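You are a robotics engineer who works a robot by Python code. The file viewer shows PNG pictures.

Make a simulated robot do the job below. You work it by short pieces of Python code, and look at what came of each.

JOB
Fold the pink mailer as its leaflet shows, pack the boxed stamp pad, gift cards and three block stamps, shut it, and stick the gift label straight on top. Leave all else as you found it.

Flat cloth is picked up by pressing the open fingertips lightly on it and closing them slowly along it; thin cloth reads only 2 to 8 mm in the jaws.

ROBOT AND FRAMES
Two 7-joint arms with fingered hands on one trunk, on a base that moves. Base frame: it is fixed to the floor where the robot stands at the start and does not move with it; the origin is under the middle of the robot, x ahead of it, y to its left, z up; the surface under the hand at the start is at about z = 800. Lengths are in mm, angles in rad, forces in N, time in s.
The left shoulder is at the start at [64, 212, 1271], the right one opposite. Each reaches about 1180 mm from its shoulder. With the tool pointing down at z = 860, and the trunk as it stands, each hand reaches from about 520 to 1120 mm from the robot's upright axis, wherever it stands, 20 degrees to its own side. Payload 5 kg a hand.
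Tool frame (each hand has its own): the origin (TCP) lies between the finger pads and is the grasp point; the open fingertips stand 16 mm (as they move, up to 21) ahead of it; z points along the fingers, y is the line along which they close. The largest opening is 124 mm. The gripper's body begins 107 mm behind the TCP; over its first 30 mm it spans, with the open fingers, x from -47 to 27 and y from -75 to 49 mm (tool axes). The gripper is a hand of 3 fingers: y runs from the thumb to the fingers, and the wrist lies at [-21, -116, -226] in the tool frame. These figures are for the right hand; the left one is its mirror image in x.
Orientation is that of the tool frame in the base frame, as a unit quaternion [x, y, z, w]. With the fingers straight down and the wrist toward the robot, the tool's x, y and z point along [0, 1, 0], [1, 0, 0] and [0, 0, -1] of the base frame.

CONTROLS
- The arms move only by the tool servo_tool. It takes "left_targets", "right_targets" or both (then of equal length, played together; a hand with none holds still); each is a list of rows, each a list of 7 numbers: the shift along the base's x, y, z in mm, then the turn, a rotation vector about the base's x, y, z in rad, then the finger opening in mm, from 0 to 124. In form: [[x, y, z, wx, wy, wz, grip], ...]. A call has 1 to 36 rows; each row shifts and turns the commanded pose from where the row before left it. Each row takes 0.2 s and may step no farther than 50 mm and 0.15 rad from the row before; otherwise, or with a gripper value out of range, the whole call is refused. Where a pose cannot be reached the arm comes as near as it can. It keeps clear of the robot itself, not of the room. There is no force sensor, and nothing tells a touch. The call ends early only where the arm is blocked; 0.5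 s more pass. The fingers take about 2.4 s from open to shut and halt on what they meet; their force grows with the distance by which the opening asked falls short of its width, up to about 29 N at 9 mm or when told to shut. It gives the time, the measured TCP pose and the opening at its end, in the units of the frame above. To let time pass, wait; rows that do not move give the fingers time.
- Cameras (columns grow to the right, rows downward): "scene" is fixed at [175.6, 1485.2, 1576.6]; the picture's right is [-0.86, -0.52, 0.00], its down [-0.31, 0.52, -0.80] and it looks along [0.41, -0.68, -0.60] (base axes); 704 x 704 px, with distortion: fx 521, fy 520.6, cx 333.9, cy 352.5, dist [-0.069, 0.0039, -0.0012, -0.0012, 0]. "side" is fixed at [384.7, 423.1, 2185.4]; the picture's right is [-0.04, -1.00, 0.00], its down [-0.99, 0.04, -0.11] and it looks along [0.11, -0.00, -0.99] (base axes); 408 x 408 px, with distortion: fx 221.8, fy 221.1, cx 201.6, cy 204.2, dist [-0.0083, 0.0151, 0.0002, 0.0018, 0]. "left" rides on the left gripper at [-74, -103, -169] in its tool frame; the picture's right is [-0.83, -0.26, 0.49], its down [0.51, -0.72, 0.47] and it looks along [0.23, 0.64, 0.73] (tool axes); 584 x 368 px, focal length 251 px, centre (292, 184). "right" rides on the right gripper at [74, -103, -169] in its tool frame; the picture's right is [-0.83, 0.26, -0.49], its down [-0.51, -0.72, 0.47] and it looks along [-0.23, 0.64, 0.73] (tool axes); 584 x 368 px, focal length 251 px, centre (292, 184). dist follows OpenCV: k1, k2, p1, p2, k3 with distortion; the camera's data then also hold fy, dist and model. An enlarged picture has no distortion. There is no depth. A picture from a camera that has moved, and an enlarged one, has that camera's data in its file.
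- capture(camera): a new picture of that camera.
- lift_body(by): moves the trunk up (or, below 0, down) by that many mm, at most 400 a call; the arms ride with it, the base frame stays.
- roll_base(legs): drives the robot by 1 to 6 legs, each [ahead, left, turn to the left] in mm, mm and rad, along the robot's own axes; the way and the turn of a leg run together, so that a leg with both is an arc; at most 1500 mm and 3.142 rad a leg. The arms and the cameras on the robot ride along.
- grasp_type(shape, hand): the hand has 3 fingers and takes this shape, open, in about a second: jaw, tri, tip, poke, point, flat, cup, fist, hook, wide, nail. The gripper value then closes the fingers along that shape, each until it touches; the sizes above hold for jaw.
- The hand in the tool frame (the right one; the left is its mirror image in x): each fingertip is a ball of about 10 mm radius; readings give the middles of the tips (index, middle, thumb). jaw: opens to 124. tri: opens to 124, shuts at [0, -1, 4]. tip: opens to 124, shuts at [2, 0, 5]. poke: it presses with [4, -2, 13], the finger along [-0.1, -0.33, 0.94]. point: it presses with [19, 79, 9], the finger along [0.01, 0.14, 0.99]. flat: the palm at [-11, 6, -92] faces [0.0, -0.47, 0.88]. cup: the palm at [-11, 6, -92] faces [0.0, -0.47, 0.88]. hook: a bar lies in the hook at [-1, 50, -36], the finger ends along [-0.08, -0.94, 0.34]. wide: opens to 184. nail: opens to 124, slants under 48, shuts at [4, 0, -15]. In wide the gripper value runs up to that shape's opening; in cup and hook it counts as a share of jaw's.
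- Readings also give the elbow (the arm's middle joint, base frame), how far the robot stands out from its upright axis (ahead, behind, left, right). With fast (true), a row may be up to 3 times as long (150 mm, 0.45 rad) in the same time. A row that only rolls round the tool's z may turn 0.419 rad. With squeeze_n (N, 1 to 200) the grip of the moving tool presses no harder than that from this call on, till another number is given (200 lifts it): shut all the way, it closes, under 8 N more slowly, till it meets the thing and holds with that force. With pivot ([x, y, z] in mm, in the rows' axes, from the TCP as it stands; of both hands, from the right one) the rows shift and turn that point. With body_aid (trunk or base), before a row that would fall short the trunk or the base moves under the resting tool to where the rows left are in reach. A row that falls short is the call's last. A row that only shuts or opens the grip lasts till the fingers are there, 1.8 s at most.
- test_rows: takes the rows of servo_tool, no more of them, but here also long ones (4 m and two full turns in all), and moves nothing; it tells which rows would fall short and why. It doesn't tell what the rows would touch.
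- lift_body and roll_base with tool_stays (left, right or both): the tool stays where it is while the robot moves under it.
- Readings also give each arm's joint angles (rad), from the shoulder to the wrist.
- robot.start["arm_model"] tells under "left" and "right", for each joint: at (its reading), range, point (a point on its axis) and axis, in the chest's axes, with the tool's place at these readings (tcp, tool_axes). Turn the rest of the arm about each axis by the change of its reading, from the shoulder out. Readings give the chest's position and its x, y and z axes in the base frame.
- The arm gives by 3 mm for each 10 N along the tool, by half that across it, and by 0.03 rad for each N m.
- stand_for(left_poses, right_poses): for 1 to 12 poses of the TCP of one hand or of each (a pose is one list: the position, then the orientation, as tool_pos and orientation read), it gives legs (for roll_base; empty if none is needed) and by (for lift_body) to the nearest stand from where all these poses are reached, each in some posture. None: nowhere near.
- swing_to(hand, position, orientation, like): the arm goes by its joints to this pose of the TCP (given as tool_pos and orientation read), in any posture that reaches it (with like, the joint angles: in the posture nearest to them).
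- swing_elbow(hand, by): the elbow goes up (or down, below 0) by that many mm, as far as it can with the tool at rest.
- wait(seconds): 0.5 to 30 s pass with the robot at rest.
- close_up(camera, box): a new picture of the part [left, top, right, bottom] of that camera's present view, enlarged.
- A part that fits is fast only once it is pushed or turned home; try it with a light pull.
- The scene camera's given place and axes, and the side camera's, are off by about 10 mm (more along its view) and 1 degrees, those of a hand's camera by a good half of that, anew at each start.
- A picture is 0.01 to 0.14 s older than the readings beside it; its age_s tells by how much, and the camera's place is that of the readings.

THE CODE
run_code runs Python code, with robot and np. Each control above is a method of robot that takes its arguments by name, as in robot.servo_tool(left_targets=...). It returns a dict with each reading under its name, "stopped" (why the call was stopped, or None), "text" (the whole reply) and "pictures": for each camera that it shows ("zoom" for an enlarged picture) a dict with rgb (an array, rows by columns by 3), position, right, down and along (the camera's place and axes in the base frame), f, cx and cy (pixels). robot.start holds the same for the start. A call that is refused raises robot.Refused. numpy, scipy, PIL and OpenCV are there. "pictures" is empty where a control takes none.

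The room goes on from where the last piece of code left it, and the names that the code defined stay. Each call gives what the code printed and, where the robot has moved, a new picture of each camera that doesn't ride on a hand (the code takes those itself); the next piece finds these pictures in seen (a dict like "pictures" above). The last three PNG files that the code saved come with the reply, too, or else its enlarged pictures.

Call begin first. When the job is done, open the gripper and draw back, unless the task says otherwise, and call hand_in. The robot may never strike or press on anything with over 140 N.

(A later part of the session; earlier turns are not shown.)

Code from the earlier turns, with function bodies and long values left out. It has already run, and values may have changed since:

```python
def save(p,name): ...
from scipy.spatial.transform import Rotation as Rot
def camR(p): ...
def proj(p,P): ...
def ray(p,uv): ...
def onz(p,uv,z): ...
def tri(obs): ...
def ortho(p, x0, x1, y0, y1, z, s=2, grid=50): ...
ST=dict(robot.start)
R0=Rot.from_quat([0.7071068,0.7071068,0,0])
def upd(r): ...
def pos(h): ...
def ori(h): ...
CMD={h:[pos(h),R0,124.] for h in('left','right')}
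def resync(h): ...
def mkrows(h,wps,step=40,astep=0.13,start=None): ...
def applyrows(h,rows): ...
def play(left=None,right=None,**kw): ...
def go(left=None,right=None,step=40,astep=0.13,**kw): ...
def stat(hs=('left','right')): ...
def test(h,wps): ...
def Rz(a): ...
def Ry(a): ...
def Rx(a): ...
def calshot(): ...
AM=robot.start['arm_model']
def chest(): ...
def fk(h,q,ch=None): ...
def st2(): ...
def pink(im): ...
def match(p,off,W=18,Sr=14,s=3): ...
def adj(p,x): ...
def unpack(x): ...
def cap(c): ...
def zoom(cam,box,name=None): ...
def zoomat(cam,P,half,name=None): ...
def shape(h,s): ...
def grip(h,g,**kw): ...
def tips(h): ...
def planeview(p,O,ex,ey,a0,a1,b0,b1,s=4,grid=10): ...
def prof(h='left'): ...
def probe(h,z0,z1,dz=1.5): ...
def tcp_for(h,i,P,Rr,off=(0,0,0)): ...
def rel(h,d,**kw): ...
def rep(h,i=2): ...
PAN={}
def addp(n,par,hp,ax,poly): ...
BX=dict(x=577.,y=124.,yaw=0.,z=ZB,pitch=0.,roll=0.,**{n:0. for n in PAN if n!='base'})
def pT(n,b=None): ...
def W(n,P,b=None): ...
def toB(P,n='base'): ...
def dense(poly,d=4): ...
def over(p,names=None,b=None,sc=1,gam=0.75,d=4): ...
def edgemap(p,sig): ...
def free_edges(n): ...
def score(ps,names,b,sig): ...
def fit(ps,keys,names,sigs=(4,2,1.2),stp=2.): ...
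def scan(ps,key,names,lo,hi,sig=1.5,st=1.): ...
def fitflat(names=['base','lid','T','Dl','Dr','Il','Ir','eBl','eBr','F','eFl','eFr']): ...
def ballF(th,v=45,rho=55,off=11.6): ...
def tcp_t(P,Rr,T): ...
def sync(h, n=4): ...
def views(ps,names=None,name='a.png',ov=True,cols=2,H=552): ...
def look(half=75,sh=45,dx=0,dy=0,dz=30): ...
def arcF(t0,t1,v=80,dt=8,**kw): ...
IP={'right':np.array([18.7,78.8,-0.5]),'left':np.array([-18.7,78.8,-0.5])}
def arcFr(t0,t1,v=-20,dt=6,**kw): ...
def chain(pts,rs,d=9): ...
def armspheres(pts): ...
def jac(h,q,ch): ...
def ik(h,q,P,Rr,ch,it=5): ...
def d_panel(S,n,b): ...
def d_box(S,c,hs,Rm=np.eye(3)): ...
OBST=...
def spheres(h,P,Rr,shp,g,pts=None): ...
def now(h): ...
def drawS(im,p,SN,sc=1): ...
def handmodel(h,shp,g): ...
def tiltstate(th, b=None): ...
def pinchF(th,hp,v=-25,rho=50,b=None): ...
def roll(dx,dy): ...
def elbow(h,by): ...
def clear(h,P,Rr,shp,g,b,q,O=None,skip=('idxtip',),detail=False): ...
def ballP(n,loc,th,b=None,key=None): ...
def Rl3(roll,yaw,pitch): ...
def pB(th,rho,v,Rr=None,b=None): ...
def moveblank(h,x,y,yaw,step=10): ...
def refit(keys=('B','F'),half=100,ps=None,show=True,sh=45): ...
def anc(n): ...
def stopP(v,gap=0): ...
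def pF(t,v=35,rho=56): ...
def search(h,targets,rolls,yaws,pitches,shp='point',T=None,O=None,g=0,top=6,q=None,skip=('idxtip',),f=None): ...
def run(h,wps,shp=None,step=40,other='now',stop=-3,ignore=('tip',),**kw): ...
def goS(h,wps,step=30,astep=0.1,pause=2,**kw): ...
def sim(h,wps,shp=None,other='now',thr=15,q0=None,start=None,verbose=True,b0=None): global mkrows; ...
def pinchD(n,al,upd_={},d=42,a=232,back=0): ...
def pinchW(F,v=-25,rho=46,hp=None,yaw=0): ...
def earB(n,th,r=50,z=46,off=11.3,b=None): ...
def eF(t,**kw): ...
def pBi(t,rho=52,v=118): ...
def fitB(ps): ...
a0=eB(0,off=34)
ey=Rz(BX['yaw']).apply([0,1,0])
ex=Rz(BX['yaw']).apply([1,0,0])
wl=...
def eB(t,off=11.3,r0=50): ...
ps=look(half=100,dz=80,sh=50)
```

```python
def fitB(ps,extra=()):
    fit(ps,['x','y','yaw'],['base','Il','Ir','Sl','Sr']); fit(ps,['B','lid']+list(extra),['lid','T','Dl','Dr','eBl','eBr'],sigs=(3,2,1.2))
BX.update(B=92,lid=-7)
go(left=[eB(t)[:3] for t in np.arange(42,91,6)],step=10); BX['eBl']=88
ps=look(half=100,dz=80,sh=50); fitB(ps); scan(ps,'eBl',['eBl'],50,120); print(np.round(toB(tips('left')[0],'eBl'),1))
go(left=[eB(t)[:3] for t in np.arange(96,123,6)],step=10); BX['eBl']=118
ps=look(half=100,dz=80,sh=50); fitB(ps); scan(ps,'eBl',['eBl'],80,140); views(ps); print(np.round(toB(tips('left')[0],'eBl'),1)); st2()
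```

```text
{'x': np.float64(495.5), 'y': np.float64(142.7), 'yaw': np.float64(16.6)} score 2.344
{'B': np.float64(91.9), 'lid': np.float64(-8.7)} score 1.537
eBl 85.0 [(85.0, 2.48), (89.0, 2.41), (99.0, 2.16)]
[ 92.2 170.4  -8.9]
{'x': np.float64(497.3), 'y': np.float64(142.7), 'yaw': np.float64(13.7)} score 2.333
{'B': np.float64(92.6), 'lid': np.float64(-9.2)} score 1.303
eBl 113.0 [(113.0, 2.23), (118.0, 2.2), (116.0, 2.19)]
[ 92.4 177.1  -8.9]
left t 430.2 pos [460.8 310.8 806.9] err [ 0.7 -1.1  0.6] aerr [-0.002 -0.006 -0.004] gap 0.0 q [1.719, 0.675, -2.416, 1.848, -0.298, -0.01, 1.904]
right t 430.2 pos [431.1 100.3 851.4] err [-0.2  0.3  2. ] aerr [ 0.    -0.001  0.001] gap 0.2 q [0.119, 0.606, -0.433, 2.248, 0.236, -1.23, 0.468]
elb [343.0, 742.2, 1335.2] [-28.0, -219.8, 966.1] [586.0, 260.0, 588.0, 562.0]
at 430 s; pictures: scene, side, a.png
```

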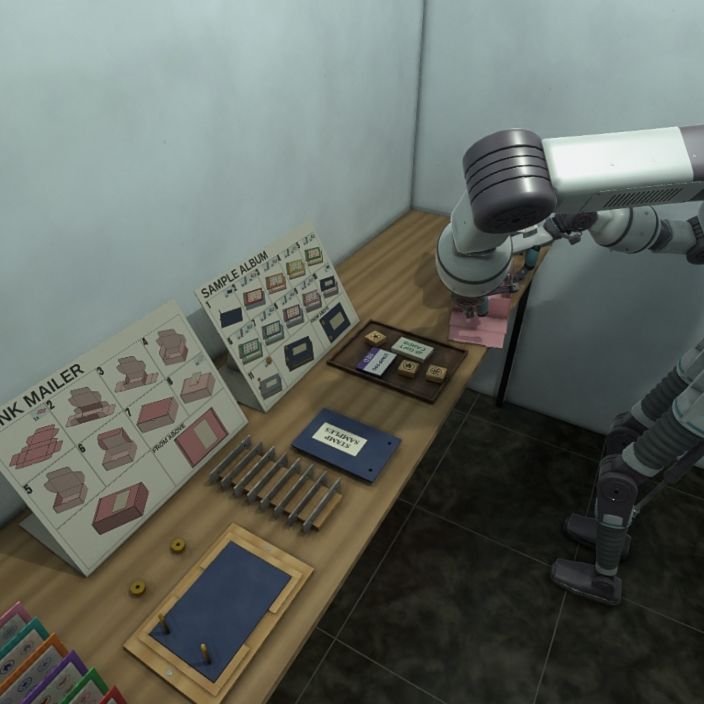

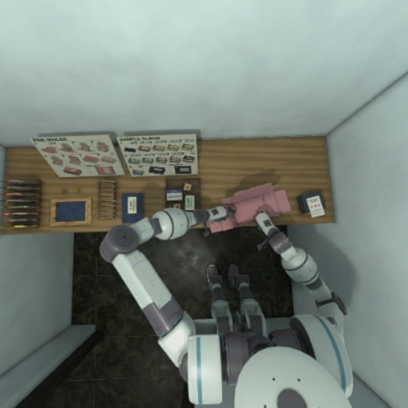

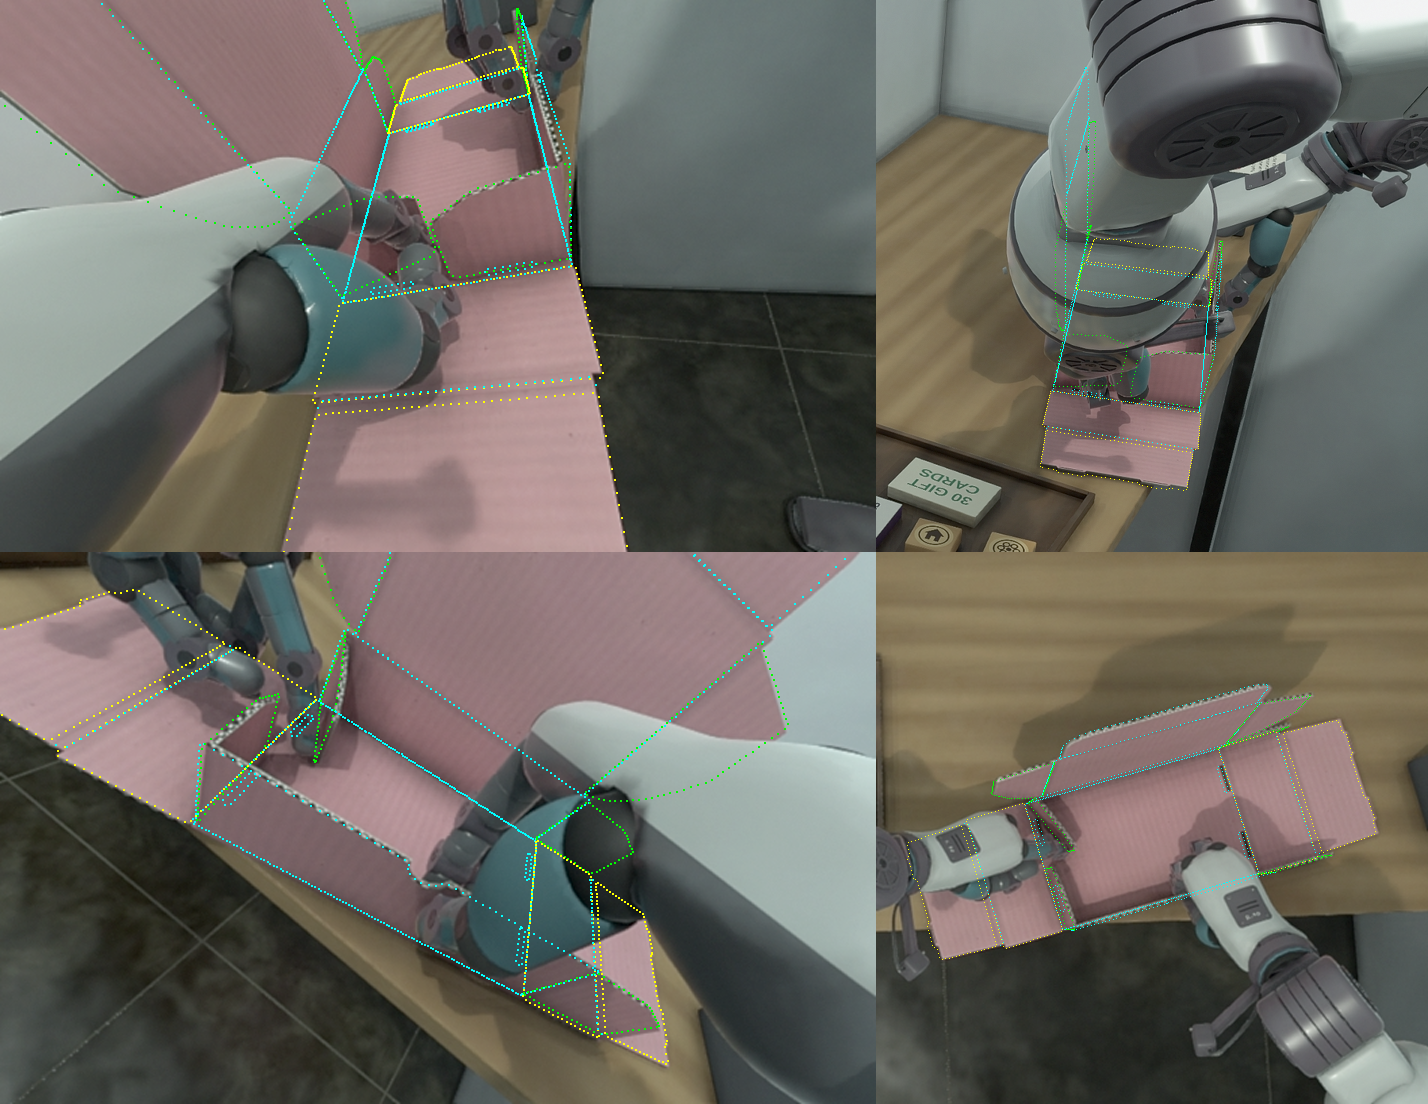

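```python
ey=Rz(BX['yaw']).apply([0,1,0]); ex=Rz(BX['yaw']).apply([1,0,0])
go(left=[(CMD['left'][0]+ey*25+ex*1,),(CMD['left'][0]+ey*75+ex*3+[0,0,10],)],step=8); BX['eBl']=82
ps=look(half=100,dz=80,sh=50); fitB(ps); scan(ps,'eBl',['eBl'],50,110); scan(ps,'F',['F','eFr'],75,100);scan(ps,'eFl',['eFl'],60,110); views(ps); st2()
```

```text
{'x': np.float64(497.7), 'y': np.float64(142.0), 'yaw': np.float64(12.7)} score 2.278
{'B': np.float64(92.2), 'lid': np.float64(-8.5)} score 1.391
eBl 73.0 [(73.0, 2.13), (76.0, 2.05), (88.0, 1.8)]
F 88.0 [(88.0, 2.28), (92.0, 1.96), (76.0, 1.53)]
eFl 90.0 [(90.0, 2.01), (80.0, 1.87), (84.0, 1.7)]
left t 432.9 pos [446.3 385.  816.7] err [ 1.1 -0.5  0.4] aerr [ 0.004 -0.002  0.005] gap 118.9 q [1.759, 0.824, -2.456, 1.888, -0.318, 0.061, 1.838]
right t 432.9 pos [430.9 100.6 851.4] err [-0.4  0.6  2. ] aerr [ 0.002 -0.002  0.001] gap 0.2 q [0.119, 0.606, -0.433, 2.248, 0.236, -1.23, 0.468]
elb [299.6, 798.2, 1349.5] [-27.8, -221.9, 964.2] [571.0, 260.0, 645.0, 562.0]
at 433 s; pictures: scene, side, a.png
```

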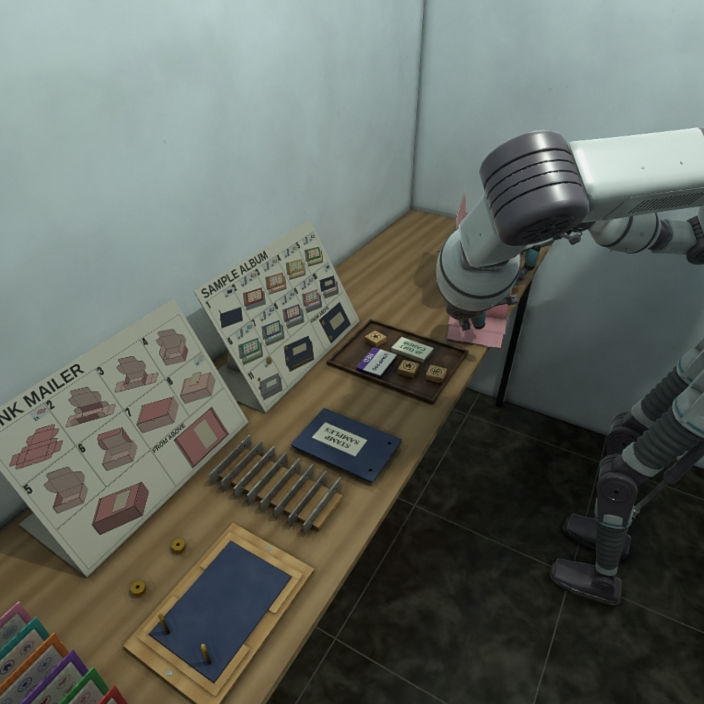

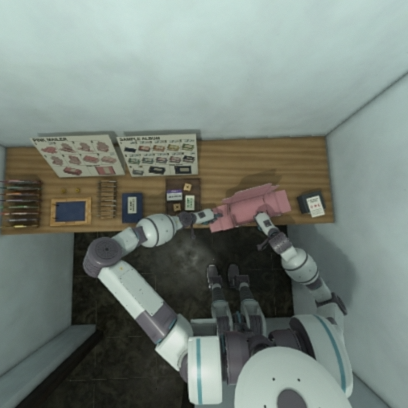

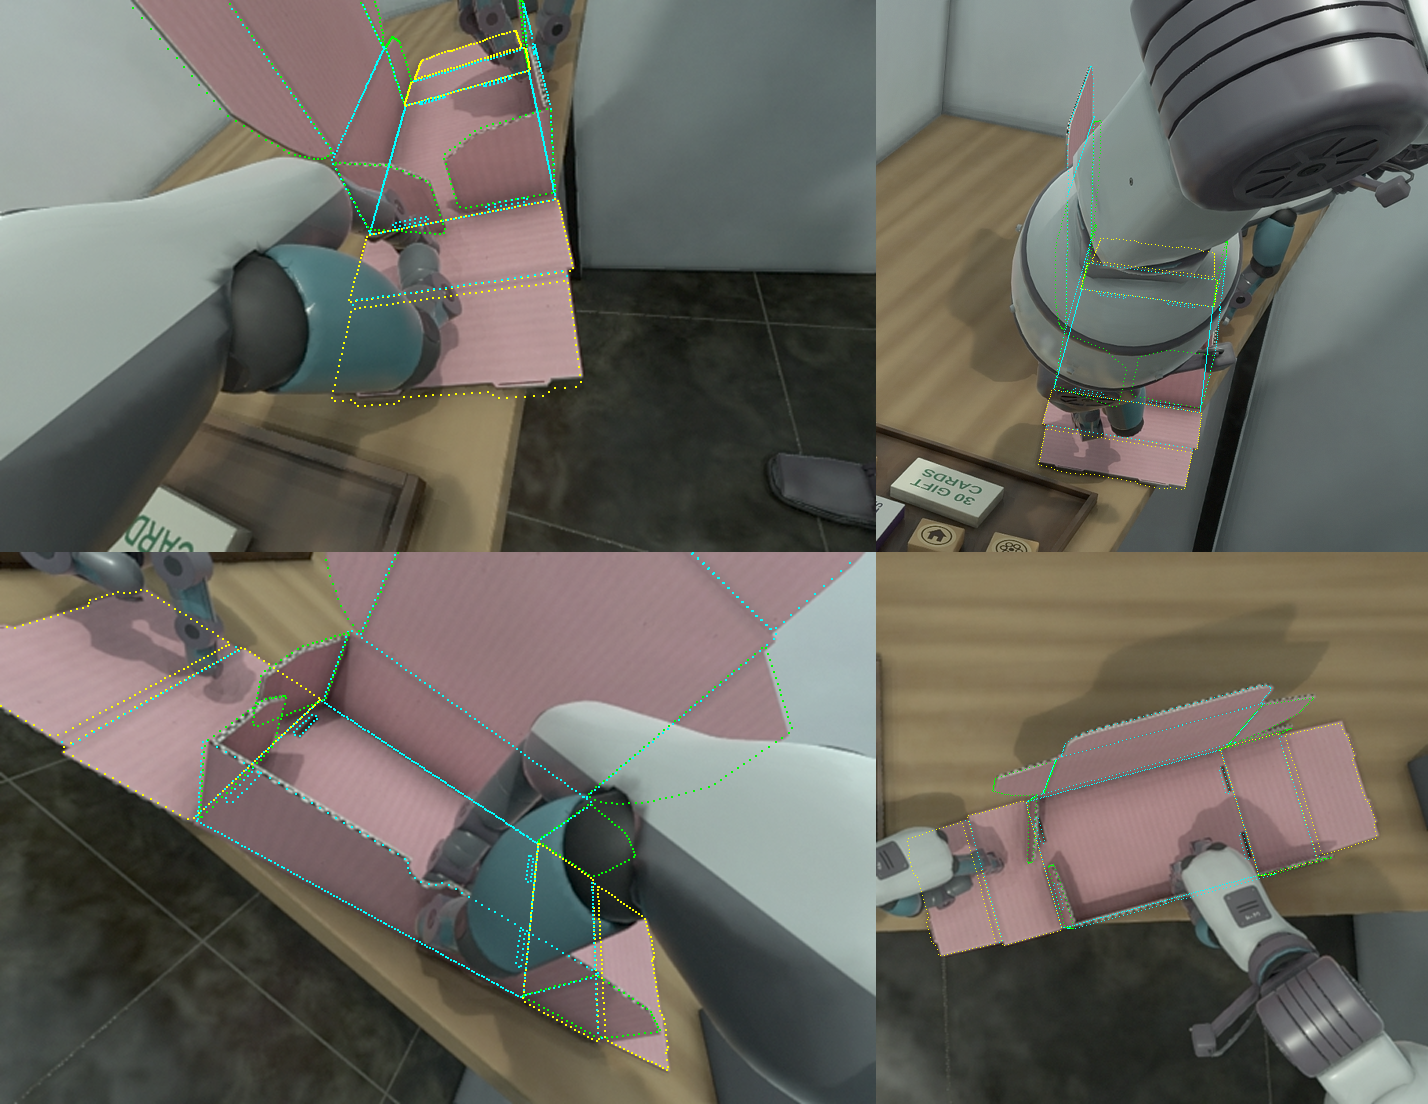

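```python
def eB2(t,r,off=11.3):
    Rr=Rl3(13,-76,-8); return (tcp_t(earB('eBl',t,r=r,z=19,off=off),Rr,IP['left']),Rr,0,{'eBl':max(t,73)})
wl=[eB2(73,42,22),eB2(73,42),eB2(90,45),eB2(108,48),eB2(128,52)]
s=sim('left',wl)
goS('left',wl[:1],step=15); go(left=[w[:3] for w in wl[1:]],step=6); BX['eBl']=122
ps=look(half=100,dz=80,sh=50); fitB(ps); scan(ps,'eBl',['eBl'],95,140); print(np.round(toB(tips('left')[0],'eBl'),1))
go(left=[eB2(105,48)[:3],eB2(85,46)[:3],eB2(75,46,40)[:3]],step=8); BX['eBl']=85
ps=look(half=100,dz=80,sh=50); fitB(ps); scan(ps,'eBl',['eBl'],60,110); scan(ps,'eFl',['eFl'],60,110); views(ps); st2()
```

```text
0 elb [ 322  773 1341] q [ 1.7  0.8 -2.4  1.8 -0.3  0.1  1.8]  idxtip/Sl:8 idxtip/table:9 idxtip/eBl:10
1 elb [ 328  766 1341] q [ 1.7  0.7 -2.4  1.8 -0.3  0.1  1.8]  idxtip/eBl:-0 idx/eBl:7 idxtip/Sl:8 idxtip/table:9
2 elb [ 334  759 1341] q [ 1.7  0.7 -2.4  1.8 -0.3  0.1  1.8]  idxtip/eBl:-1 idx/eBl:6 idxtip/Sl:7 idxtip/base:9 idxtip/table:9
3 elb [ 343  747 1341] q [ 1.7  0.7 -2.4  1.8 -0.3  0.1  1.9]  idxtip/eBl:-1 idx/eBl:4 idxtip/base:7 idxtip/Sl:7 mid/Dl:8 idxtip/table:9 palm/Dl:12
4 elb [ 354  732 1341] q [ 1.7  0.7 -2.4  1.8 -0.3  0.1  1.9]  palm/Dl:-2 idxtip/eBl:-1 mid/Dl:0 idx/eBl:1 idxtip/base:7 idxtip/table:9 idxtip/Sl:14
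{'x': np.float64(501.3), 'y': np.float64(135.9), 'yaw': np.float64(8.0)} score 2.406
{'B': np.float64(92.7), 'lid': np.float64(-9.2)} score 1.351
eBl 114.0 [(114.0, 2.36), (118.0, 2.29), (110.0, 2.2)]
[ 94.3 169.2 -10. ]
{'x': np.float64(501.5), 'y': np.float64(136.4), 'yaw': np.float64(10.3)} score 2.593
{'B': np.float64(92.4), 'lid': np.float64(-9.1)} score 1.381
eBl 76.0 [(76.0, 2.42), (81.0, 1.97), (83.0, 1.96)]
eFl 87.0 [(87.0, 2.37), (79.0, 2.06), (99.0, 1.58)]
left t 439.5 pos [505.4 381.4 809.3] err [2.5 0.7 0.5] aerr [-0.002 -0.003  0.007] gap 0.0 q [1.698, 0.757, -2.349, 1.693, -0.394, 0.274, 1.834]
right t 439.5 pos [430.6 101.2 850.8] err [-0.7  1.2  1.4] aerr [ 0.002 -0.002  0.001] gap 0.2 q [0.117, 0.604, -0.435, 2.246, 0.234, -1.229, 0.468]
elb [322.4, 771.1, 1332.8] [-31.6, -218.8, 968.6] [628.0, 260.0, 619.0, 561.0]
at 440 s; pictures: scene, side, a.png
```

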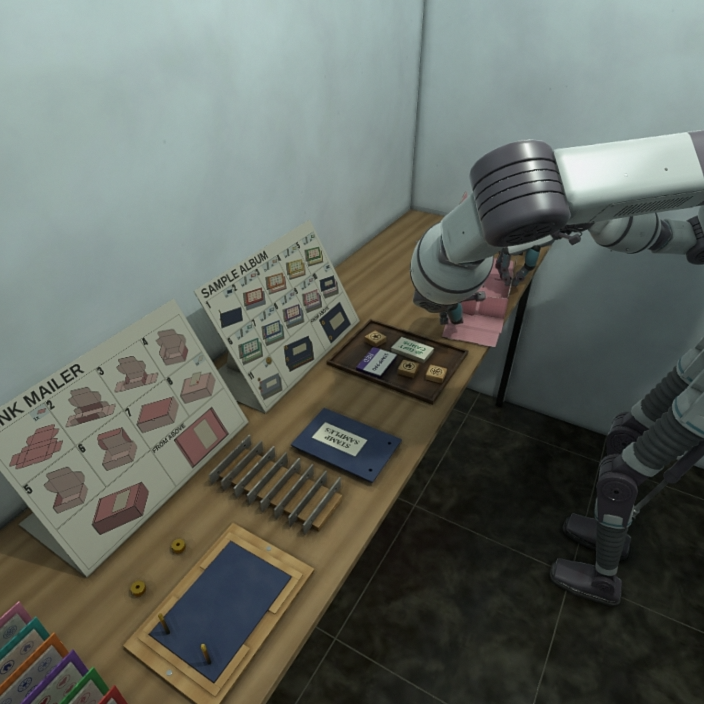

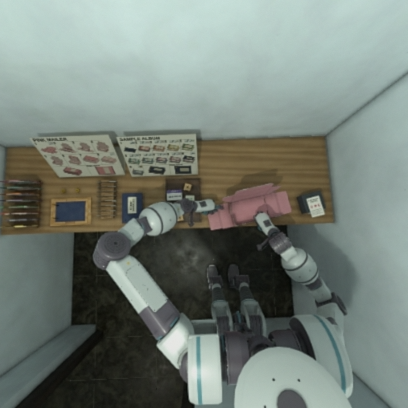

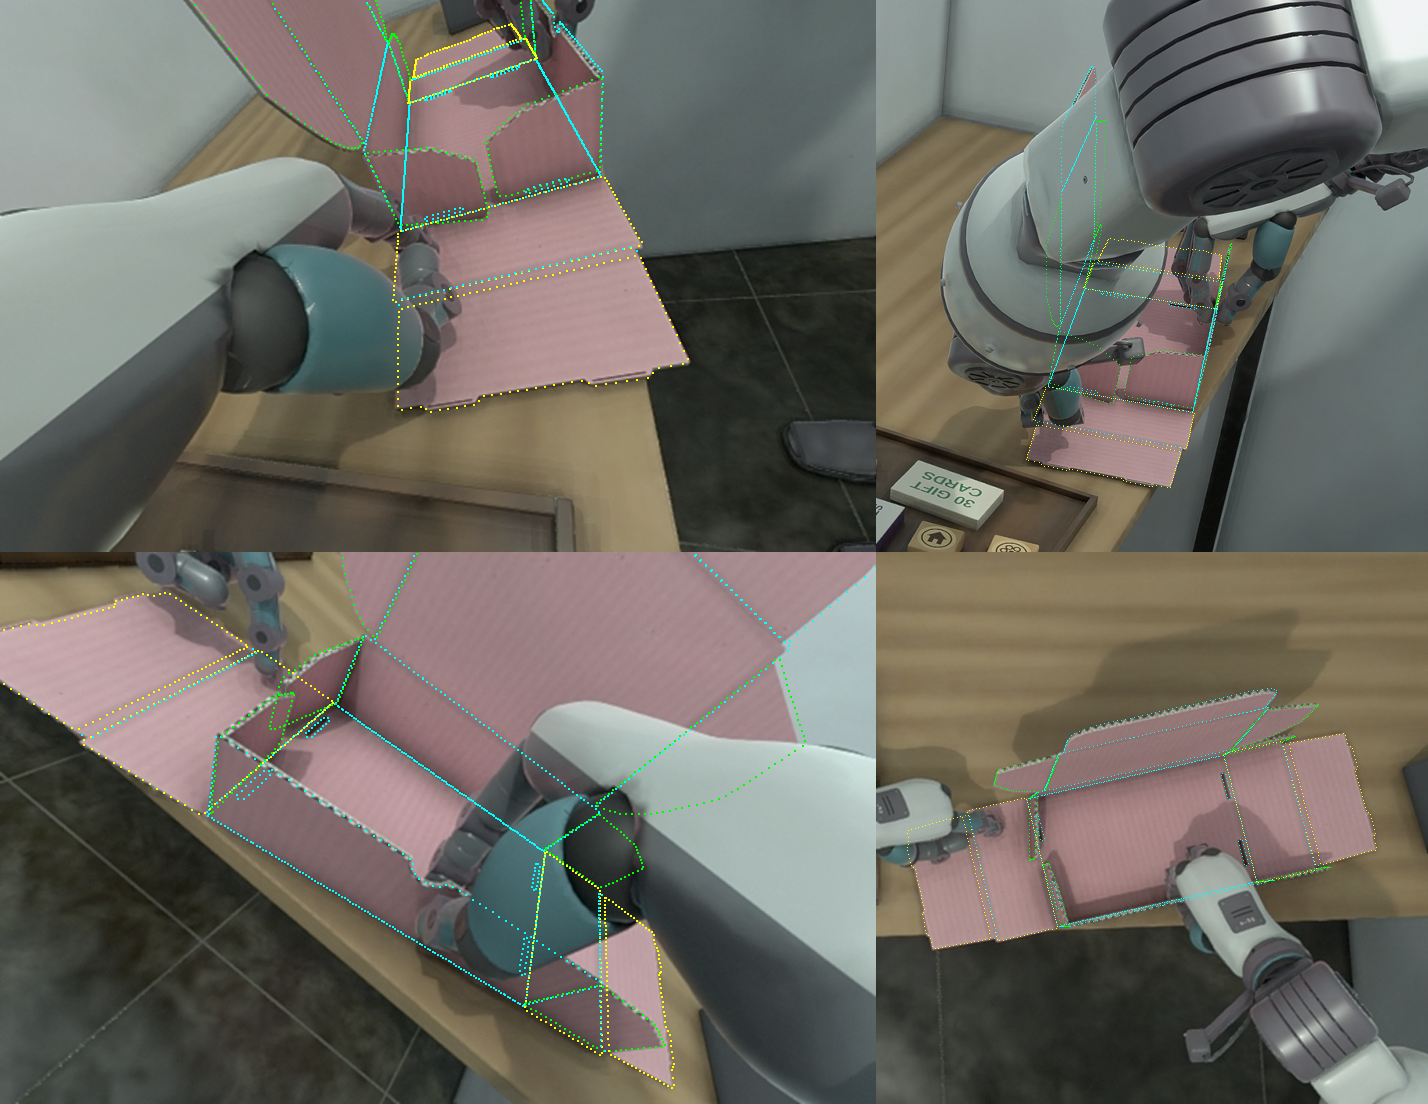

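```python
ey=Rz(BX['yaw']).apply([0,1,0])
goS('left',[(CMD['left'][0]+ey*60+[0,0,60],None,0),([450,450,930],Rz(-35)*Ry(-5)*R0,0)]); elbow('left',-120)
rel('right',[0,0,2]); grip('right',40)
wr=[(CMD['right'][0]+[0,0,60],None,40),([370,-40,930],Rz(-5)*Ry(-5)*R0,40)]
s=sim('right',wr); goS('right',wr)
shape('left','jaw'); grip('left',36)
ps=refit(keys=('F',),show=False)
p0=pinchW(BX['F'],v=40,yaw=-4)
wl=[(p0[0]+[0,0,60],p0[1],36),(p0[0],p0[1],36)]
s=sim('left',wl)
def planmove(h,x,y,yaw,P0,Rr0,n=8):
    c0=np.array([BX['x'],BX['y'],0]); c1=np.array([x,y,0]); w=[]
    for f in np.linspace(0,1,n+1)[1:]:
        Rf=Rz((yaw-BX['yaw'])*f); c=c0+(c1-c0)*f; w.append((Rf.apply(P0-c0)+c,Rf*Rr0,0,dict(x=c[0],y=c[1],yaw=BX['yaw']+(yaw-BX['yaw'])*f)))
    return w
def boxclear(b,O=None):
    P=np.vstack([W(n,dense(PAN[n]['poly'],8),b) for n in PAN]); S=np.c_[P,np.zeros(len(P))]
    r={k:round(float(d_box(S,*OBST[k]).min())) for k in('disp','tray','album')}
    if O is not None: r['other']=round(float((np.linalg.norm(P[:,None]-O[0][None,:,:3],axis=2)-O[0][None,:,3]).min()))
    return r
w=planmove('left',528,140,-85,p0[0],p0[1],6)
s2=sim('left',w,q0=s['q'],start=s['st'])
for k in w: print(boxclear({**BX,**k[3]},now('right')))
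print(test('left',[k[:3] for k in wl+w])[:200])
```

```text
left elbow [-15.5, 539.0, 897.4] [0.143, 0.147, 0.122, 2.253, -2.559, 1.599, 2.676]
0 elb [  -1 -226  972] q [ 0.2  0.6 -0.4  2.3  0.3 -1.4  0.5]  
1 elb [-123 -283 1023] q [-0.2  0.7 -0.1  2.5  0.2 -1.3  0.7]  
{'x': np.float64(500.6), 'y': np.float64(137.4), 'yaw': np.float64(12.1)} score 2.451
F 86.0 [(86.0, 2.27), (89.0, 2.08), (95.0, 1.72)]
0 elb [-178  266  954] q [-0.2 -0.4 -0.3  2.3 -2.9  1.2  3. ] IKERR 0.627 cam/other:8
1 elb [-194  268  959] q [-0.3 -0.4 -0.2  2.2 -2.9  1.   3. ] IKERR 0.627 cam/other:12 thtip/F:15
0 elb [-137  279  937] q [-0.1 -0.4 -0.2  2.2 -2.9  1.2  2.9] IKERR 0.619 idxtip/F:-3 thtip/F:-2 midtip/F:-1 idx/F:1 th/F:4 mid/F:12
1 elb [-142  739  991] q [ 3.   2.6 -2.6  2.5 -2.7  1.5  3. ] IKERR 2.013 idxtip/F:-3 thtip/F:-3 midtip/F:-1 idx/F:1 th/F:4 mid/F:12
2 elb [-142  739  991] q [ 3.   2.6 -2.6  2.5 -2.6  1.3  3. ] IKERR 1.842 idxtip/F:-3 thtip/F:-3 midtip/F:-1 idx/F:1 th/F:4 mid/F:12
3 elb [-142  739  991] q [ 3.   2.6 -2.6  2.5 -2.4  1.2  2.8] IKERR 1.630 idxtip/F:-3 thtip/F:-3 midtip/F:-1 idx/F:1 th/F:4 mid/F:12
4 elb [ 405  636 1397] q [ 1.9  0.4 -2.5  1.8 -0.8 -0.   2.3] IKERR 1.965 arm/bwall:-7 idxtip/F:-3 thtip/F:-3 midtip/F:-1 idx/F:1 th/F:4 mid/F:12
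5 elb [ 386  671 1312] q [ 1.6  0.5 -2.1  1.6 -0.9  0.4  2. ]  idxtip/F:-3 thtip/F:-3 midtip/F:-1 idx/F:1 th/F:4 mid/F:12
{'disp': 44, 'tray': 28, 'album': 159, 'other': 60}
{'disp': 57, 'tray': 29, 'album': 120, 'other': 73}
{'disp': 93, 'tray': 46, 'album': 123, 'other': 56}
{'disp': 156, 'tray': 82, 'album': 114, 'other': 27}
{'disp': 206, 'tray': 134, 'album': 149, 'other': 25}
{'disp': 231, 'tray': 197, 'album': 214, 'other': 65}
left hand would fall short: row 1, 2, 3, 4, 5 (row 1: joint 5, 7 at its end (1 is at the shoulder); short by 209.0 mm and 0.559 rad; another posture of the arm reaches the last pose; with body_aid the
at 457 s; pictures: scene, side, 872_zoom.png, 875_zoom.png
```

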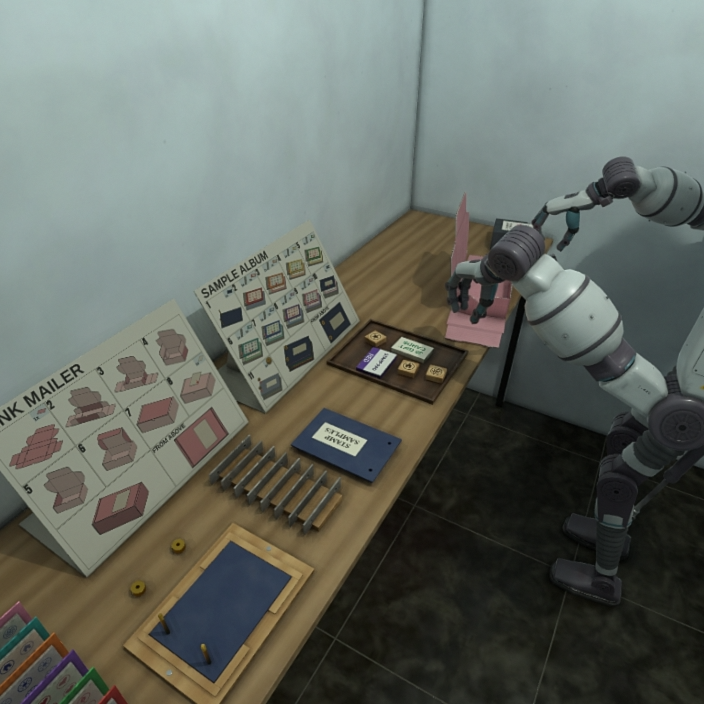

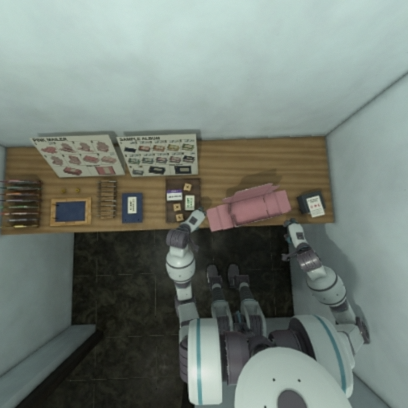

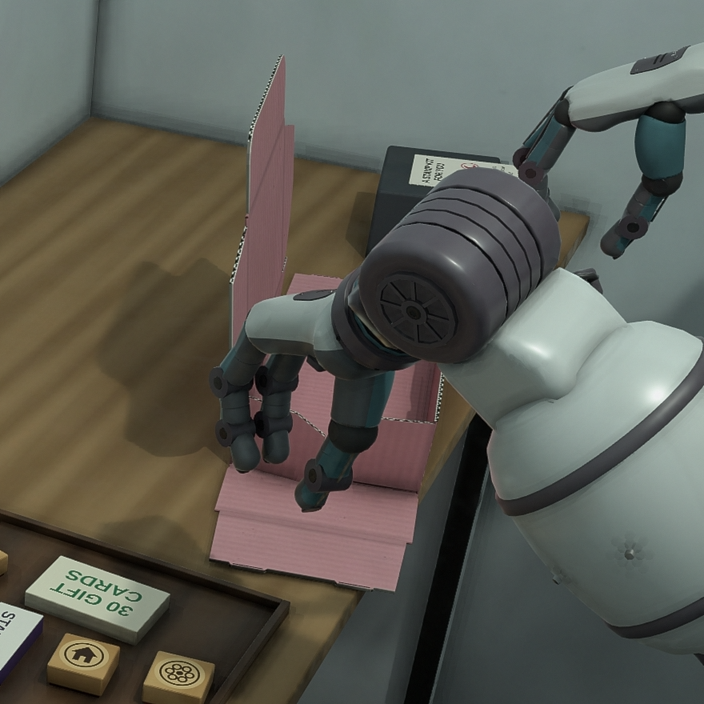

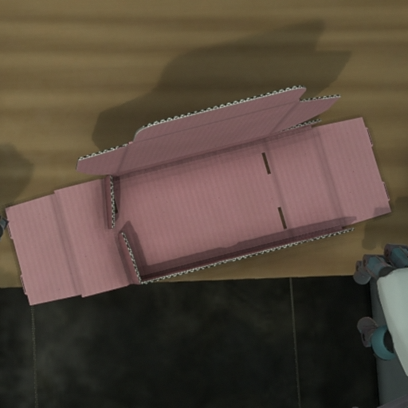

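```python
p1=cap('scene');p2=cap('side')
from PIL import Image
a=Image.fromarray(p1['rgb']);b=Image.fromarray(p2['rgb']).resize((704,704))
im=Image.new('RGB',(1408,704));im.paste(a,(0,0));im.paste(b,(704,0));im.save('a.png')
stat()
```

```text
left t 456.8 pos [452.  449.6 930.1] err [ 2.  -0.4  0.1] aerr [ 0.    -0.002  0.004] gap 34.7 q [0.141, 0.147, 0.12, 2.251, -2.559, 1.597, 2.676]
right t 456.8 pos [369.3 -37.9 931.2] err [-0.7  2.1  1.2] aerr [ 0.001 -0.001 -0.003] gap 40.5 q [-0.168, 0.738, -0.056, 2.485, 0.244, -1.346, 0.696]
at 457 s; pictures: a.png
```

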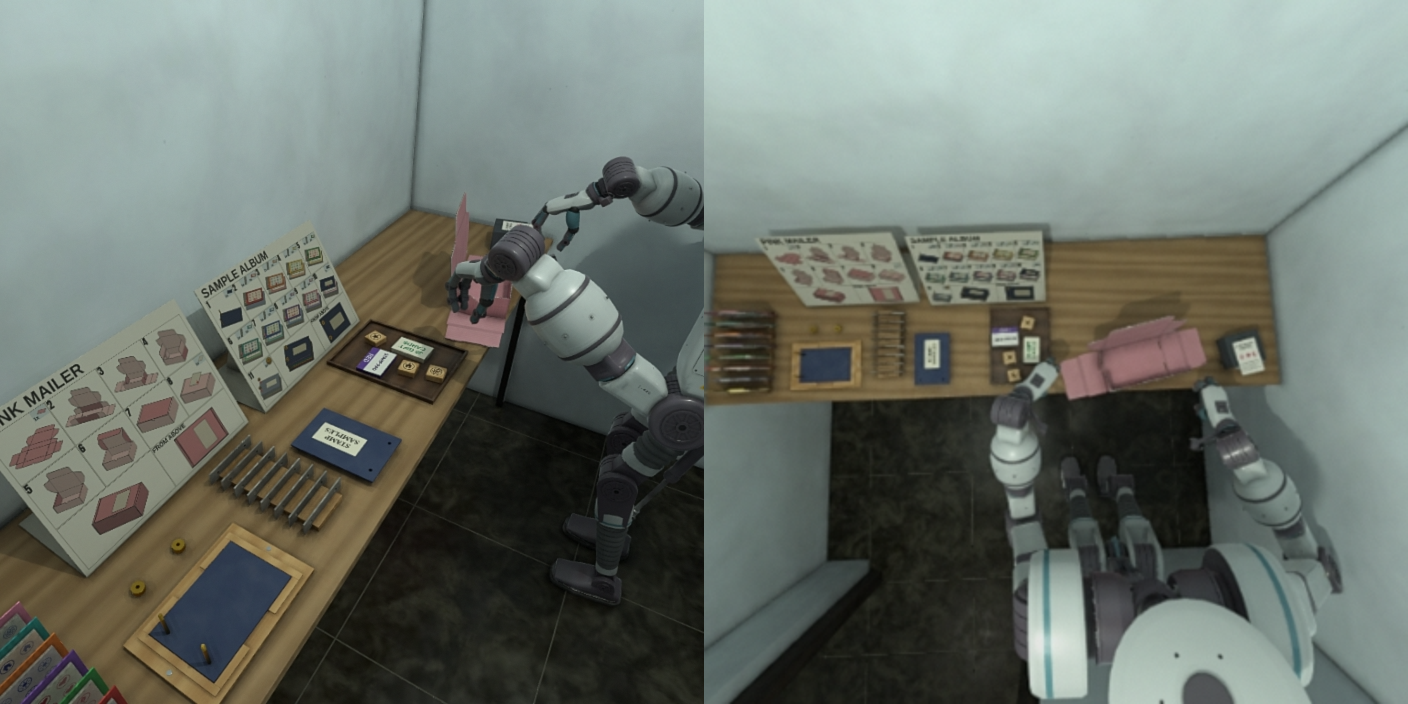

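```python
ch=chest(); print(ST['chest position'], np.array(AM['left']['range']).round(2).tolist())
q0=np.array(ST['left_joint angles'])
P1=np.array([450,560,1080.]);R1=Rz(-20)*Ry(-20)*R0
q=q0
for f in np.linspace(0,1,11)[1:]:
    q,pts,e=ik('left',q,pos('left')*(1-f)+P1*f,Rot.from_rotvec((R1*ori('left').inv()).as_rotvec()*f)*ori('left'),ch,it=20)
print(q.round(2),e)
qa=q
qb,pts,e=ik('left',[1.0,0.9,-1.2,2.2,0.6,-1.3,0.7],P1,R1,ch,it=60);print(qb.round(2),e,np.array(pts).round())
for f in np.linspace(0,1,9):
    r=fk('left',qa*(1-f)+qb*f); print(np.round(r[0]),np.round(r[2][3]))
print(test('left',[(P1,R1,36)]))
```

```text
[-61.2, 250.2, 1373.4] [[-1.15, 2.97], [-0.4, 2.57], [-2.57, 2.57], [0.03, 2.51], [-2.86, 2.86], [-2.01, 2.01], [-3.0, 3.0]]
[ 0.22  0.18  0.45  2.43 -2.39  1.64  2.81] 0.0010858536601805705
[ 0.83  1.62 -1.03  2.43  0.43 -0.56  1.09] 0.0010231755636459638 [[ -41.  378. 1370.]
 [ -41.  462. 1370.]
 [ -46.  605. 1376.]
 [ -22.  941. 1375.]
 [  92.  863. 1330.]
 [ 282.  644. 1252.]
 [ 326.  628. 1222.]]
[ 450.  560. 1080.] [ 19. 563. 905.]
[ 477.  454. 1177.] [ 53. 639. 935.]
[ 446.  359. 1247.] [ 80. 710. 978.]
[ 398.  301. 1293.] [  96.  774. 1033.]
[ 375.  279. 1320.] [ 100.  830. 1097.]
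[ 396.  287. 1318.] [  90.  876. 1166.]
[ 446.  331. 1272.] [  66.  910. 1238.]
[ 480.  423. 1183.] [  29.  933. 1309.]
[ 450.  560. 1080.] [ -22.  941. 1375.]
every row is in reach
left fingertips at the last pose, as now bent (base frame): [[474.0, 543.0, 1084.0], [482.0, 566.0, 1084.0], [428.0, 568.0, 1066.0]]
at 457 s; pictures: scene, side
```

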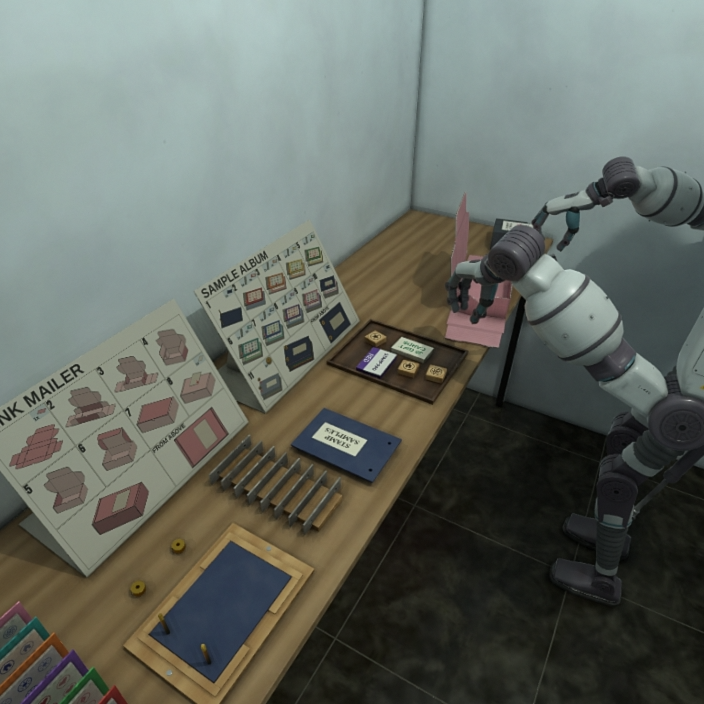

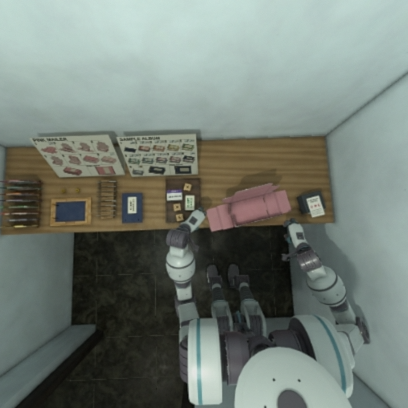

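```python
def track(h,q,P0,Ra,P1,Rb,n=12):
    for f in np.linspace(0,1,n+1)[1:]:
        q,pts,e=ik(h,q,P0*(1-f)+P1*f,Rot.from_rotvec((Rb*Ra.inv()).as_rotvec()*f)*Ra,chest(),it=20)
    return q,pts,e
for P1,R1 in [((500,560,1080),Rz(-20)*Ry(-50)*R0),((540,560,1060),Rz(-20)*Ry(-60)*R0),((540,520,1060),Rz(-20)*Ry(-40)*R0),((560,540,1100),Rz(-20)*Ry(-60)*R0)]:
    P1=np.array(P1,float)
    qa,pts,e=track('left',q0,pos('left'),ori('left'),P1,R1); print(P1,qa.round(2),round(e,4),np.round(pts[3]))
    for like in ([0.5,0.9,-0.6,2.2,0.6,-1.0,0.7],[1.0,0.9,-1.2,2.2,0.6,-1.3,0.7]):
        qb,pts,e=ik('left',like,P1,R1,ch,it=60);print('   ',qb.round(2),round(e,4),np.round(pts[3]), [round(np.linalg.norm(fk('left',qa*(1-f)+qb*f)[0]-P1)) for f in (0.25,0.5,0.75)])
```

```text
[ 500.  560. 1080.] [ 0.08  0.02  0.54  2.3  -2.05  1.06  2.41] 0.0 [-50. 489. 891.]
    [-0.31  1.1   0.09  2.3  -0.44 -0.26  1.43] 0.0019 [-106.  890. 1164.] [77, 116, 93]
    [ 1.34  1.55 -1.82  2.3  -1.07 -0.64  2.31] 0.0003 [  -3.  939. 1345.] [321, 408, 283]
[ 540.  560. 1060.] [ 0.09 -0.01  0.51  2.15 -1.82  0.88  2.13] 0.0 [-46. 474. 891.]
    [-0.15  0.78  0.05  2.15 -0.09 -0.02  0.85] 0.0 [-111.  801. 1038.] [71, 101, 78]
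    [-0.03  1.23 -0.35  2.15 -1.41 -0.49  2.41] 0.0005 [ -40.  909. 1197.] [68, 91, 68]
[ 540.  520. 1060.] [ 0.17  0.03  0.39  2.27 -2.33  1.16  2.57] 0.0011 [ -2. 490. 893.]
    [ 0.06  1.09 -0.21  2.27  0.17 -0.47  0.87] 0.0 [ -29.  882. 1140.] [146, 215, 167]
    [ 0.59  1.38 -0.9   2.27 -0.38 -0.51  1.63] 0.0001 [  29.  926. 1272.] [210, 290, 224]
[ 560.  540. 1100.] [ 0.16 -0.02  0.47  2.19 -1.95  0.9   2.26] 0.0 [-12. 470. 891.]
    [-0.05  0.83 -0.01  2.19 -0.09 -0.13  0.9 ] 0.0 [ -75.  815. 1047.] [83, 119, 92]
    [ 1.44  1.41 -1.92  2.19 -1.2  -0.8   2.44] 0.0001 [  63.  928. 1327.] [324, 414, 286]
at 457 s; pictures: none, as the robot has not moved
```

```python
P1=np.array([540,580,1070.]);R1=Rz(-15)*Ry(-58)*R0
w=[((450,500,1000),Rz(-30)*Ry(-20)*R0,36),(P1,R1,36)]
print(test('left',w)[:100]); go(left=w); stat()
P2=np.array([530,560,1050.]);R2=Rz(-15)*Ry(-25)*R0
qb,pts,e=ik('left',[0.06,1.09,-0.21,2.27,0.17,-0.8,0.87],P2,R2,chest(),it=60); print(qb.round(2),e,np.round(pts[3]))
try:
    r=upd(robot.swing_to(hand='left',position=P2.tolist(),orientation=R2.as_quat().tolist(),like=qb.tolist())); print(r['text'][:500])
    CMD['left'][0]=P2; CMD['left'][1]=R2
except robot.Refused as e: print(e)
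stat()
```

```text
every row is in reach
left fingertips at the last pose, as now bent (base frame): [[557.0, 567.0, 10
left t 459.1 pos [ 541.2  579.2 1070.2] err [ 1.2 -0.8  0.2] aerr [-0.003  0.001  0.001] gap 34.5 q [-0.016, 0.223, 0.368, 2.185, -1.957, 0.592, 2.403]
right t 459.1 pos [369.3 -37.8 930.9] err [-0.7  2.2  0.9] aerr [ 0.001 -0.001 -0.003] gap 40.5 q [-0.168, 0.738, -0.056, 2.487, 0.244, -1.346, 0.696]
[ 0.18  1.23 -0.27  2.28  0.46 -0.71  0.8 ] 0.0005760331311091704 [  -3.  910. 1201.]
t: 463.4
left_tool_pos: [529.7, 559.2, 1050.9]
left_orientation: [0.775, 0.593, 0.132, 0.174]
left_finger_gap: 34.5
left_shape: jaw
left_fingertips: [[-8.0, 27.5, 5.3], [15.9, 27.6, 4.9], [0.1, -29.3, 4.0]]
left_joint angles: [0.171, 1.215, -0.253, 2.278, 0.471, -0.707, 0.784]
left_elbow: [-5.3, 907.2, 1193.8]
right_tool_pos: [369.4, -37.9, 931.6]
right_orientation: [0.738, 0.674, 0.03, 0.032]
right_finger_gap: 40.5
right_shape: jaw
right_fingertips: [[7.6, 28.7, 4.2], [-15.2, 30.0, 5.1], [0.3, 
left t 463.4 pos [ 529.7  559.2 1050.9] err [-0.3 -0.8  0.9] aerr [-0.003 -0.003 -0.003] gap 34.5 q [0.171, 1.215, -0.253, 2.278, 0.471, -0.707, 0.784]
right t 463.4 pos [369.4 -37.9 931.6] err [-0.6  2.1  1.6] aerr [ 0.001 -0.001 -0.003] gap 40.5 q [-0.168, 0.738, -0.056, 2.487, 0.244, -1.346, 0.696]
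at 463 s; pictures: scene, side
```

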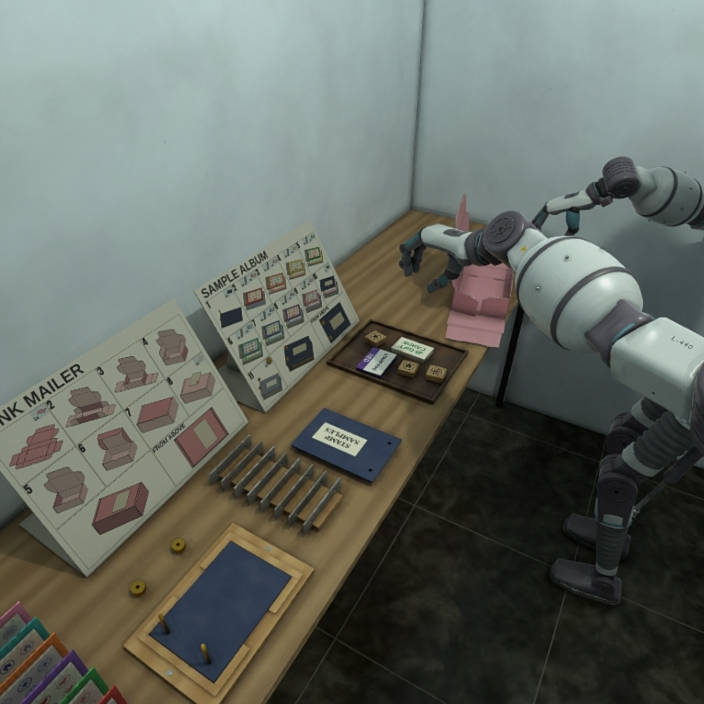

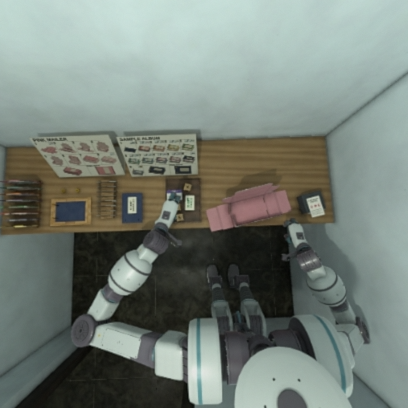

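```python
sync('left'); print(ST['stands out'],ST['robot x, y, heading'],ST['right_elbow'],ST['left_elbow'],ST['trunk travel left (down, up)'])
```

```text
[644.0, 260.0, 752.0, 626.0] [-53.6, 251.4, -0.003] [-123.6, -280.6, 1021.4] [-5.9, 908.0, 1197.6] [-553.0, 10.0]
at 465 s; pictures: scene, side
```

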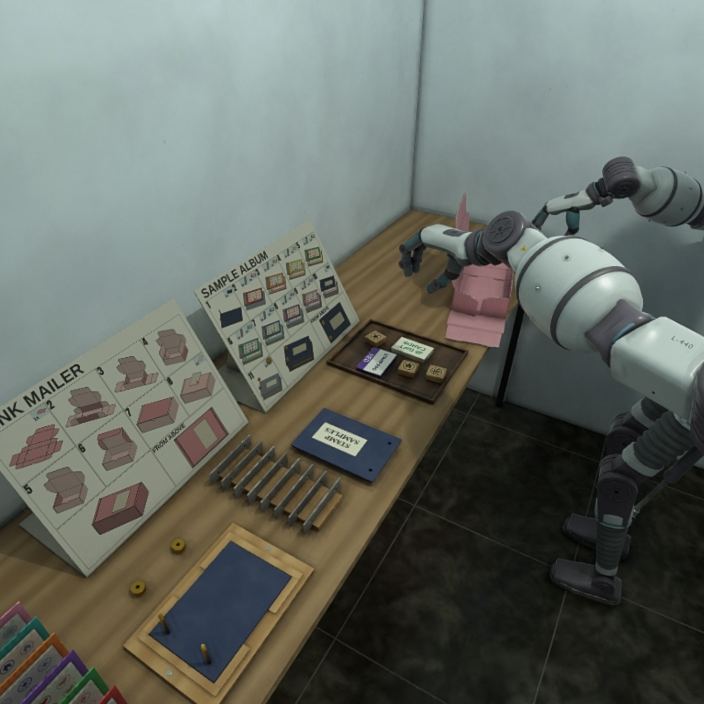

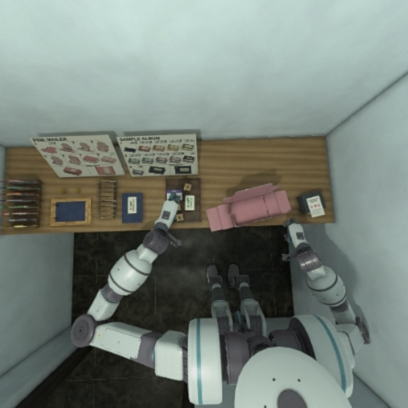

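```python
def ride(dx,dy):
    r=upd(robot.roll_base(legs=[[dx,dy,0]])); 
    if r.get('stopped'): print(r['text'][:400])
    resync('left');resync('right'); print(ST['robot x, y, heading'])
gl,gr=CMD['left'][2],CMD['right'][2]
ride(-62,25); CMD['left'][2]=gl;CMD['right'][2]=gr; sync('left');sync('right'); stat(); print(ST['right_elbow'])
for P,R in [((290,-60,960),Rz(0)*Ry(-5)*R0),((280,-80,900),Rz(0)*Ry(-15)*R0),((280,-100,900),Rz(-10)*Ry(-25)*R0)]:
    s=sim('right',[(P,R,40)])
    print([boxclear({**BX,**w[3]},s['S'])['other'] for w in planmove('left',528,140,-85,np.zeros(3),R0,n=10)])
P,R=pinchW(BX['F'],v=40,yaw=-4)
w=[((420,300,1000),Rz(0)*Ry(-10)*R0,36),(P+[-5,0,70],R,36),(P,R,36)]+planmove('left',528,140,-85,P,R)
s=sim('left',w)
```

```text
[-114.7, 277.7, -0.004]
left t 469.0 pos [ 467.4  583.8 1050.2] err [-0.4  0.   0.3] aerr [ 0. -0. -0.] gap 34.5 q [0.169, 1.218, -0.251, 2.279, 0.473, -0.707, 0.785]
right t 469.0 pos [308.2 -14.5 931.3] err [0.  0.1 0.3] aerr [-0.  0.  0.] gap 40.6 q [-0.168, 0.738, -0.056, 2.487, 0.244, -1.346, 0.696]
[-187.5, -257.3, 1023.5]
0 elb [-216 -304 1083] q [-0.3  0.9  0.2  2.5  0.5 -1.2  0.6]  arm/rwall:18
[140, 127, 119, 121, 133, 115, 98, 90, 87, 98]
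0 elb [-299 -274 1089] q [-0.5  0.8  0.2  2.4  0.2 -0.8  0.6]  
[127, 108, 99, 96, 95, 98, 96, 101, 114, 125]
0 elb [-349 -200 1053] q [-0.6  0.6  0.2  2.4 -0.1 -0.7  0.8]  arm/bwall:21
[136, 121, 113, 106, 108, 108, 108, 116, 131, 149]
0 elb [100 662 973] q [ 0.6  0.4 -0.8  2.3 -0.  -1.7  0.9]  
1 elb [106 525 941] q [ 0.6  0.1 -1.   2.  -0.3 -1.8  1. ]  
2 elb [ 84 539 932] q [ 0.5  0.2 -1.   1.9 -0.3 -1.7  1.1]  
3 elb [ 93 588 945] q [ 0.6  0.3 -1.   2.  -0.1 -1.5  1. ]  idxtip/F:-3 thtip/F:-2 midtip/F:-1 idx/F:1 th/F:4 mid/F:12
4 elb [107 632 965] q [ 0.6  0.4 -1.   2.   0.  -1.3  0.8]  idxtip/F:-3 thtip/F:-3 midtip/F:-1 idx/F:1 th/F:4 mid/F:12
5 elb [126 669 992] q [ 0.7  0.5 -1.   1.9  0.2 -1.2  0.6]  idxtip/F:-3 thtip/F:-3 midtip/F:-1 idx/F:1 th/F:4 mid/F:12
6 elb [ 149  696 1022] q [ 0.7  0.5 -1.   1.9  0.5 -1.   0.4]  idxtip/F:-3 thtip/F:-3 midtip/F:-1 idx/F:1 th/F:4 mid/F:12
7 elb [ 177  711 1054] q [ 0.8  0.6 -1.1  1.8  0.8 -0.9  0.1]  idxtip/F:-3 thtip/F:-3 midtip/F:-1 idx/F:1 th/F:4 mid/F:12
8 elb [ 206  710 1081] q [ 0.9  0.6 -1.2  1.7  1.1 -0.8 -0.2]  idxtip/F:-3 thtip/F:-3 midtip/F:-1 idx/F:1 th/F:4 mid/F:12
9 elb [ 232  692 1096] q [ 1.   0.5 -1.2  1.5  1.3 -0.9 -0.6]  idxtip/F:-3 thtip/F:-3 midtip/F:-1 idx/F:1 th/F:4 mid/F:12
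10 elb [ 256  659 1104] q [ 1.1  0.4 -1.2  1.4  1.5 -1.  -0.9]  idxtip/F:-3 thtip/F:-3 midtip/F:-1 idx/F:1 th/F:4 mid/F:12
at 469 s; pictures: scene, side
```

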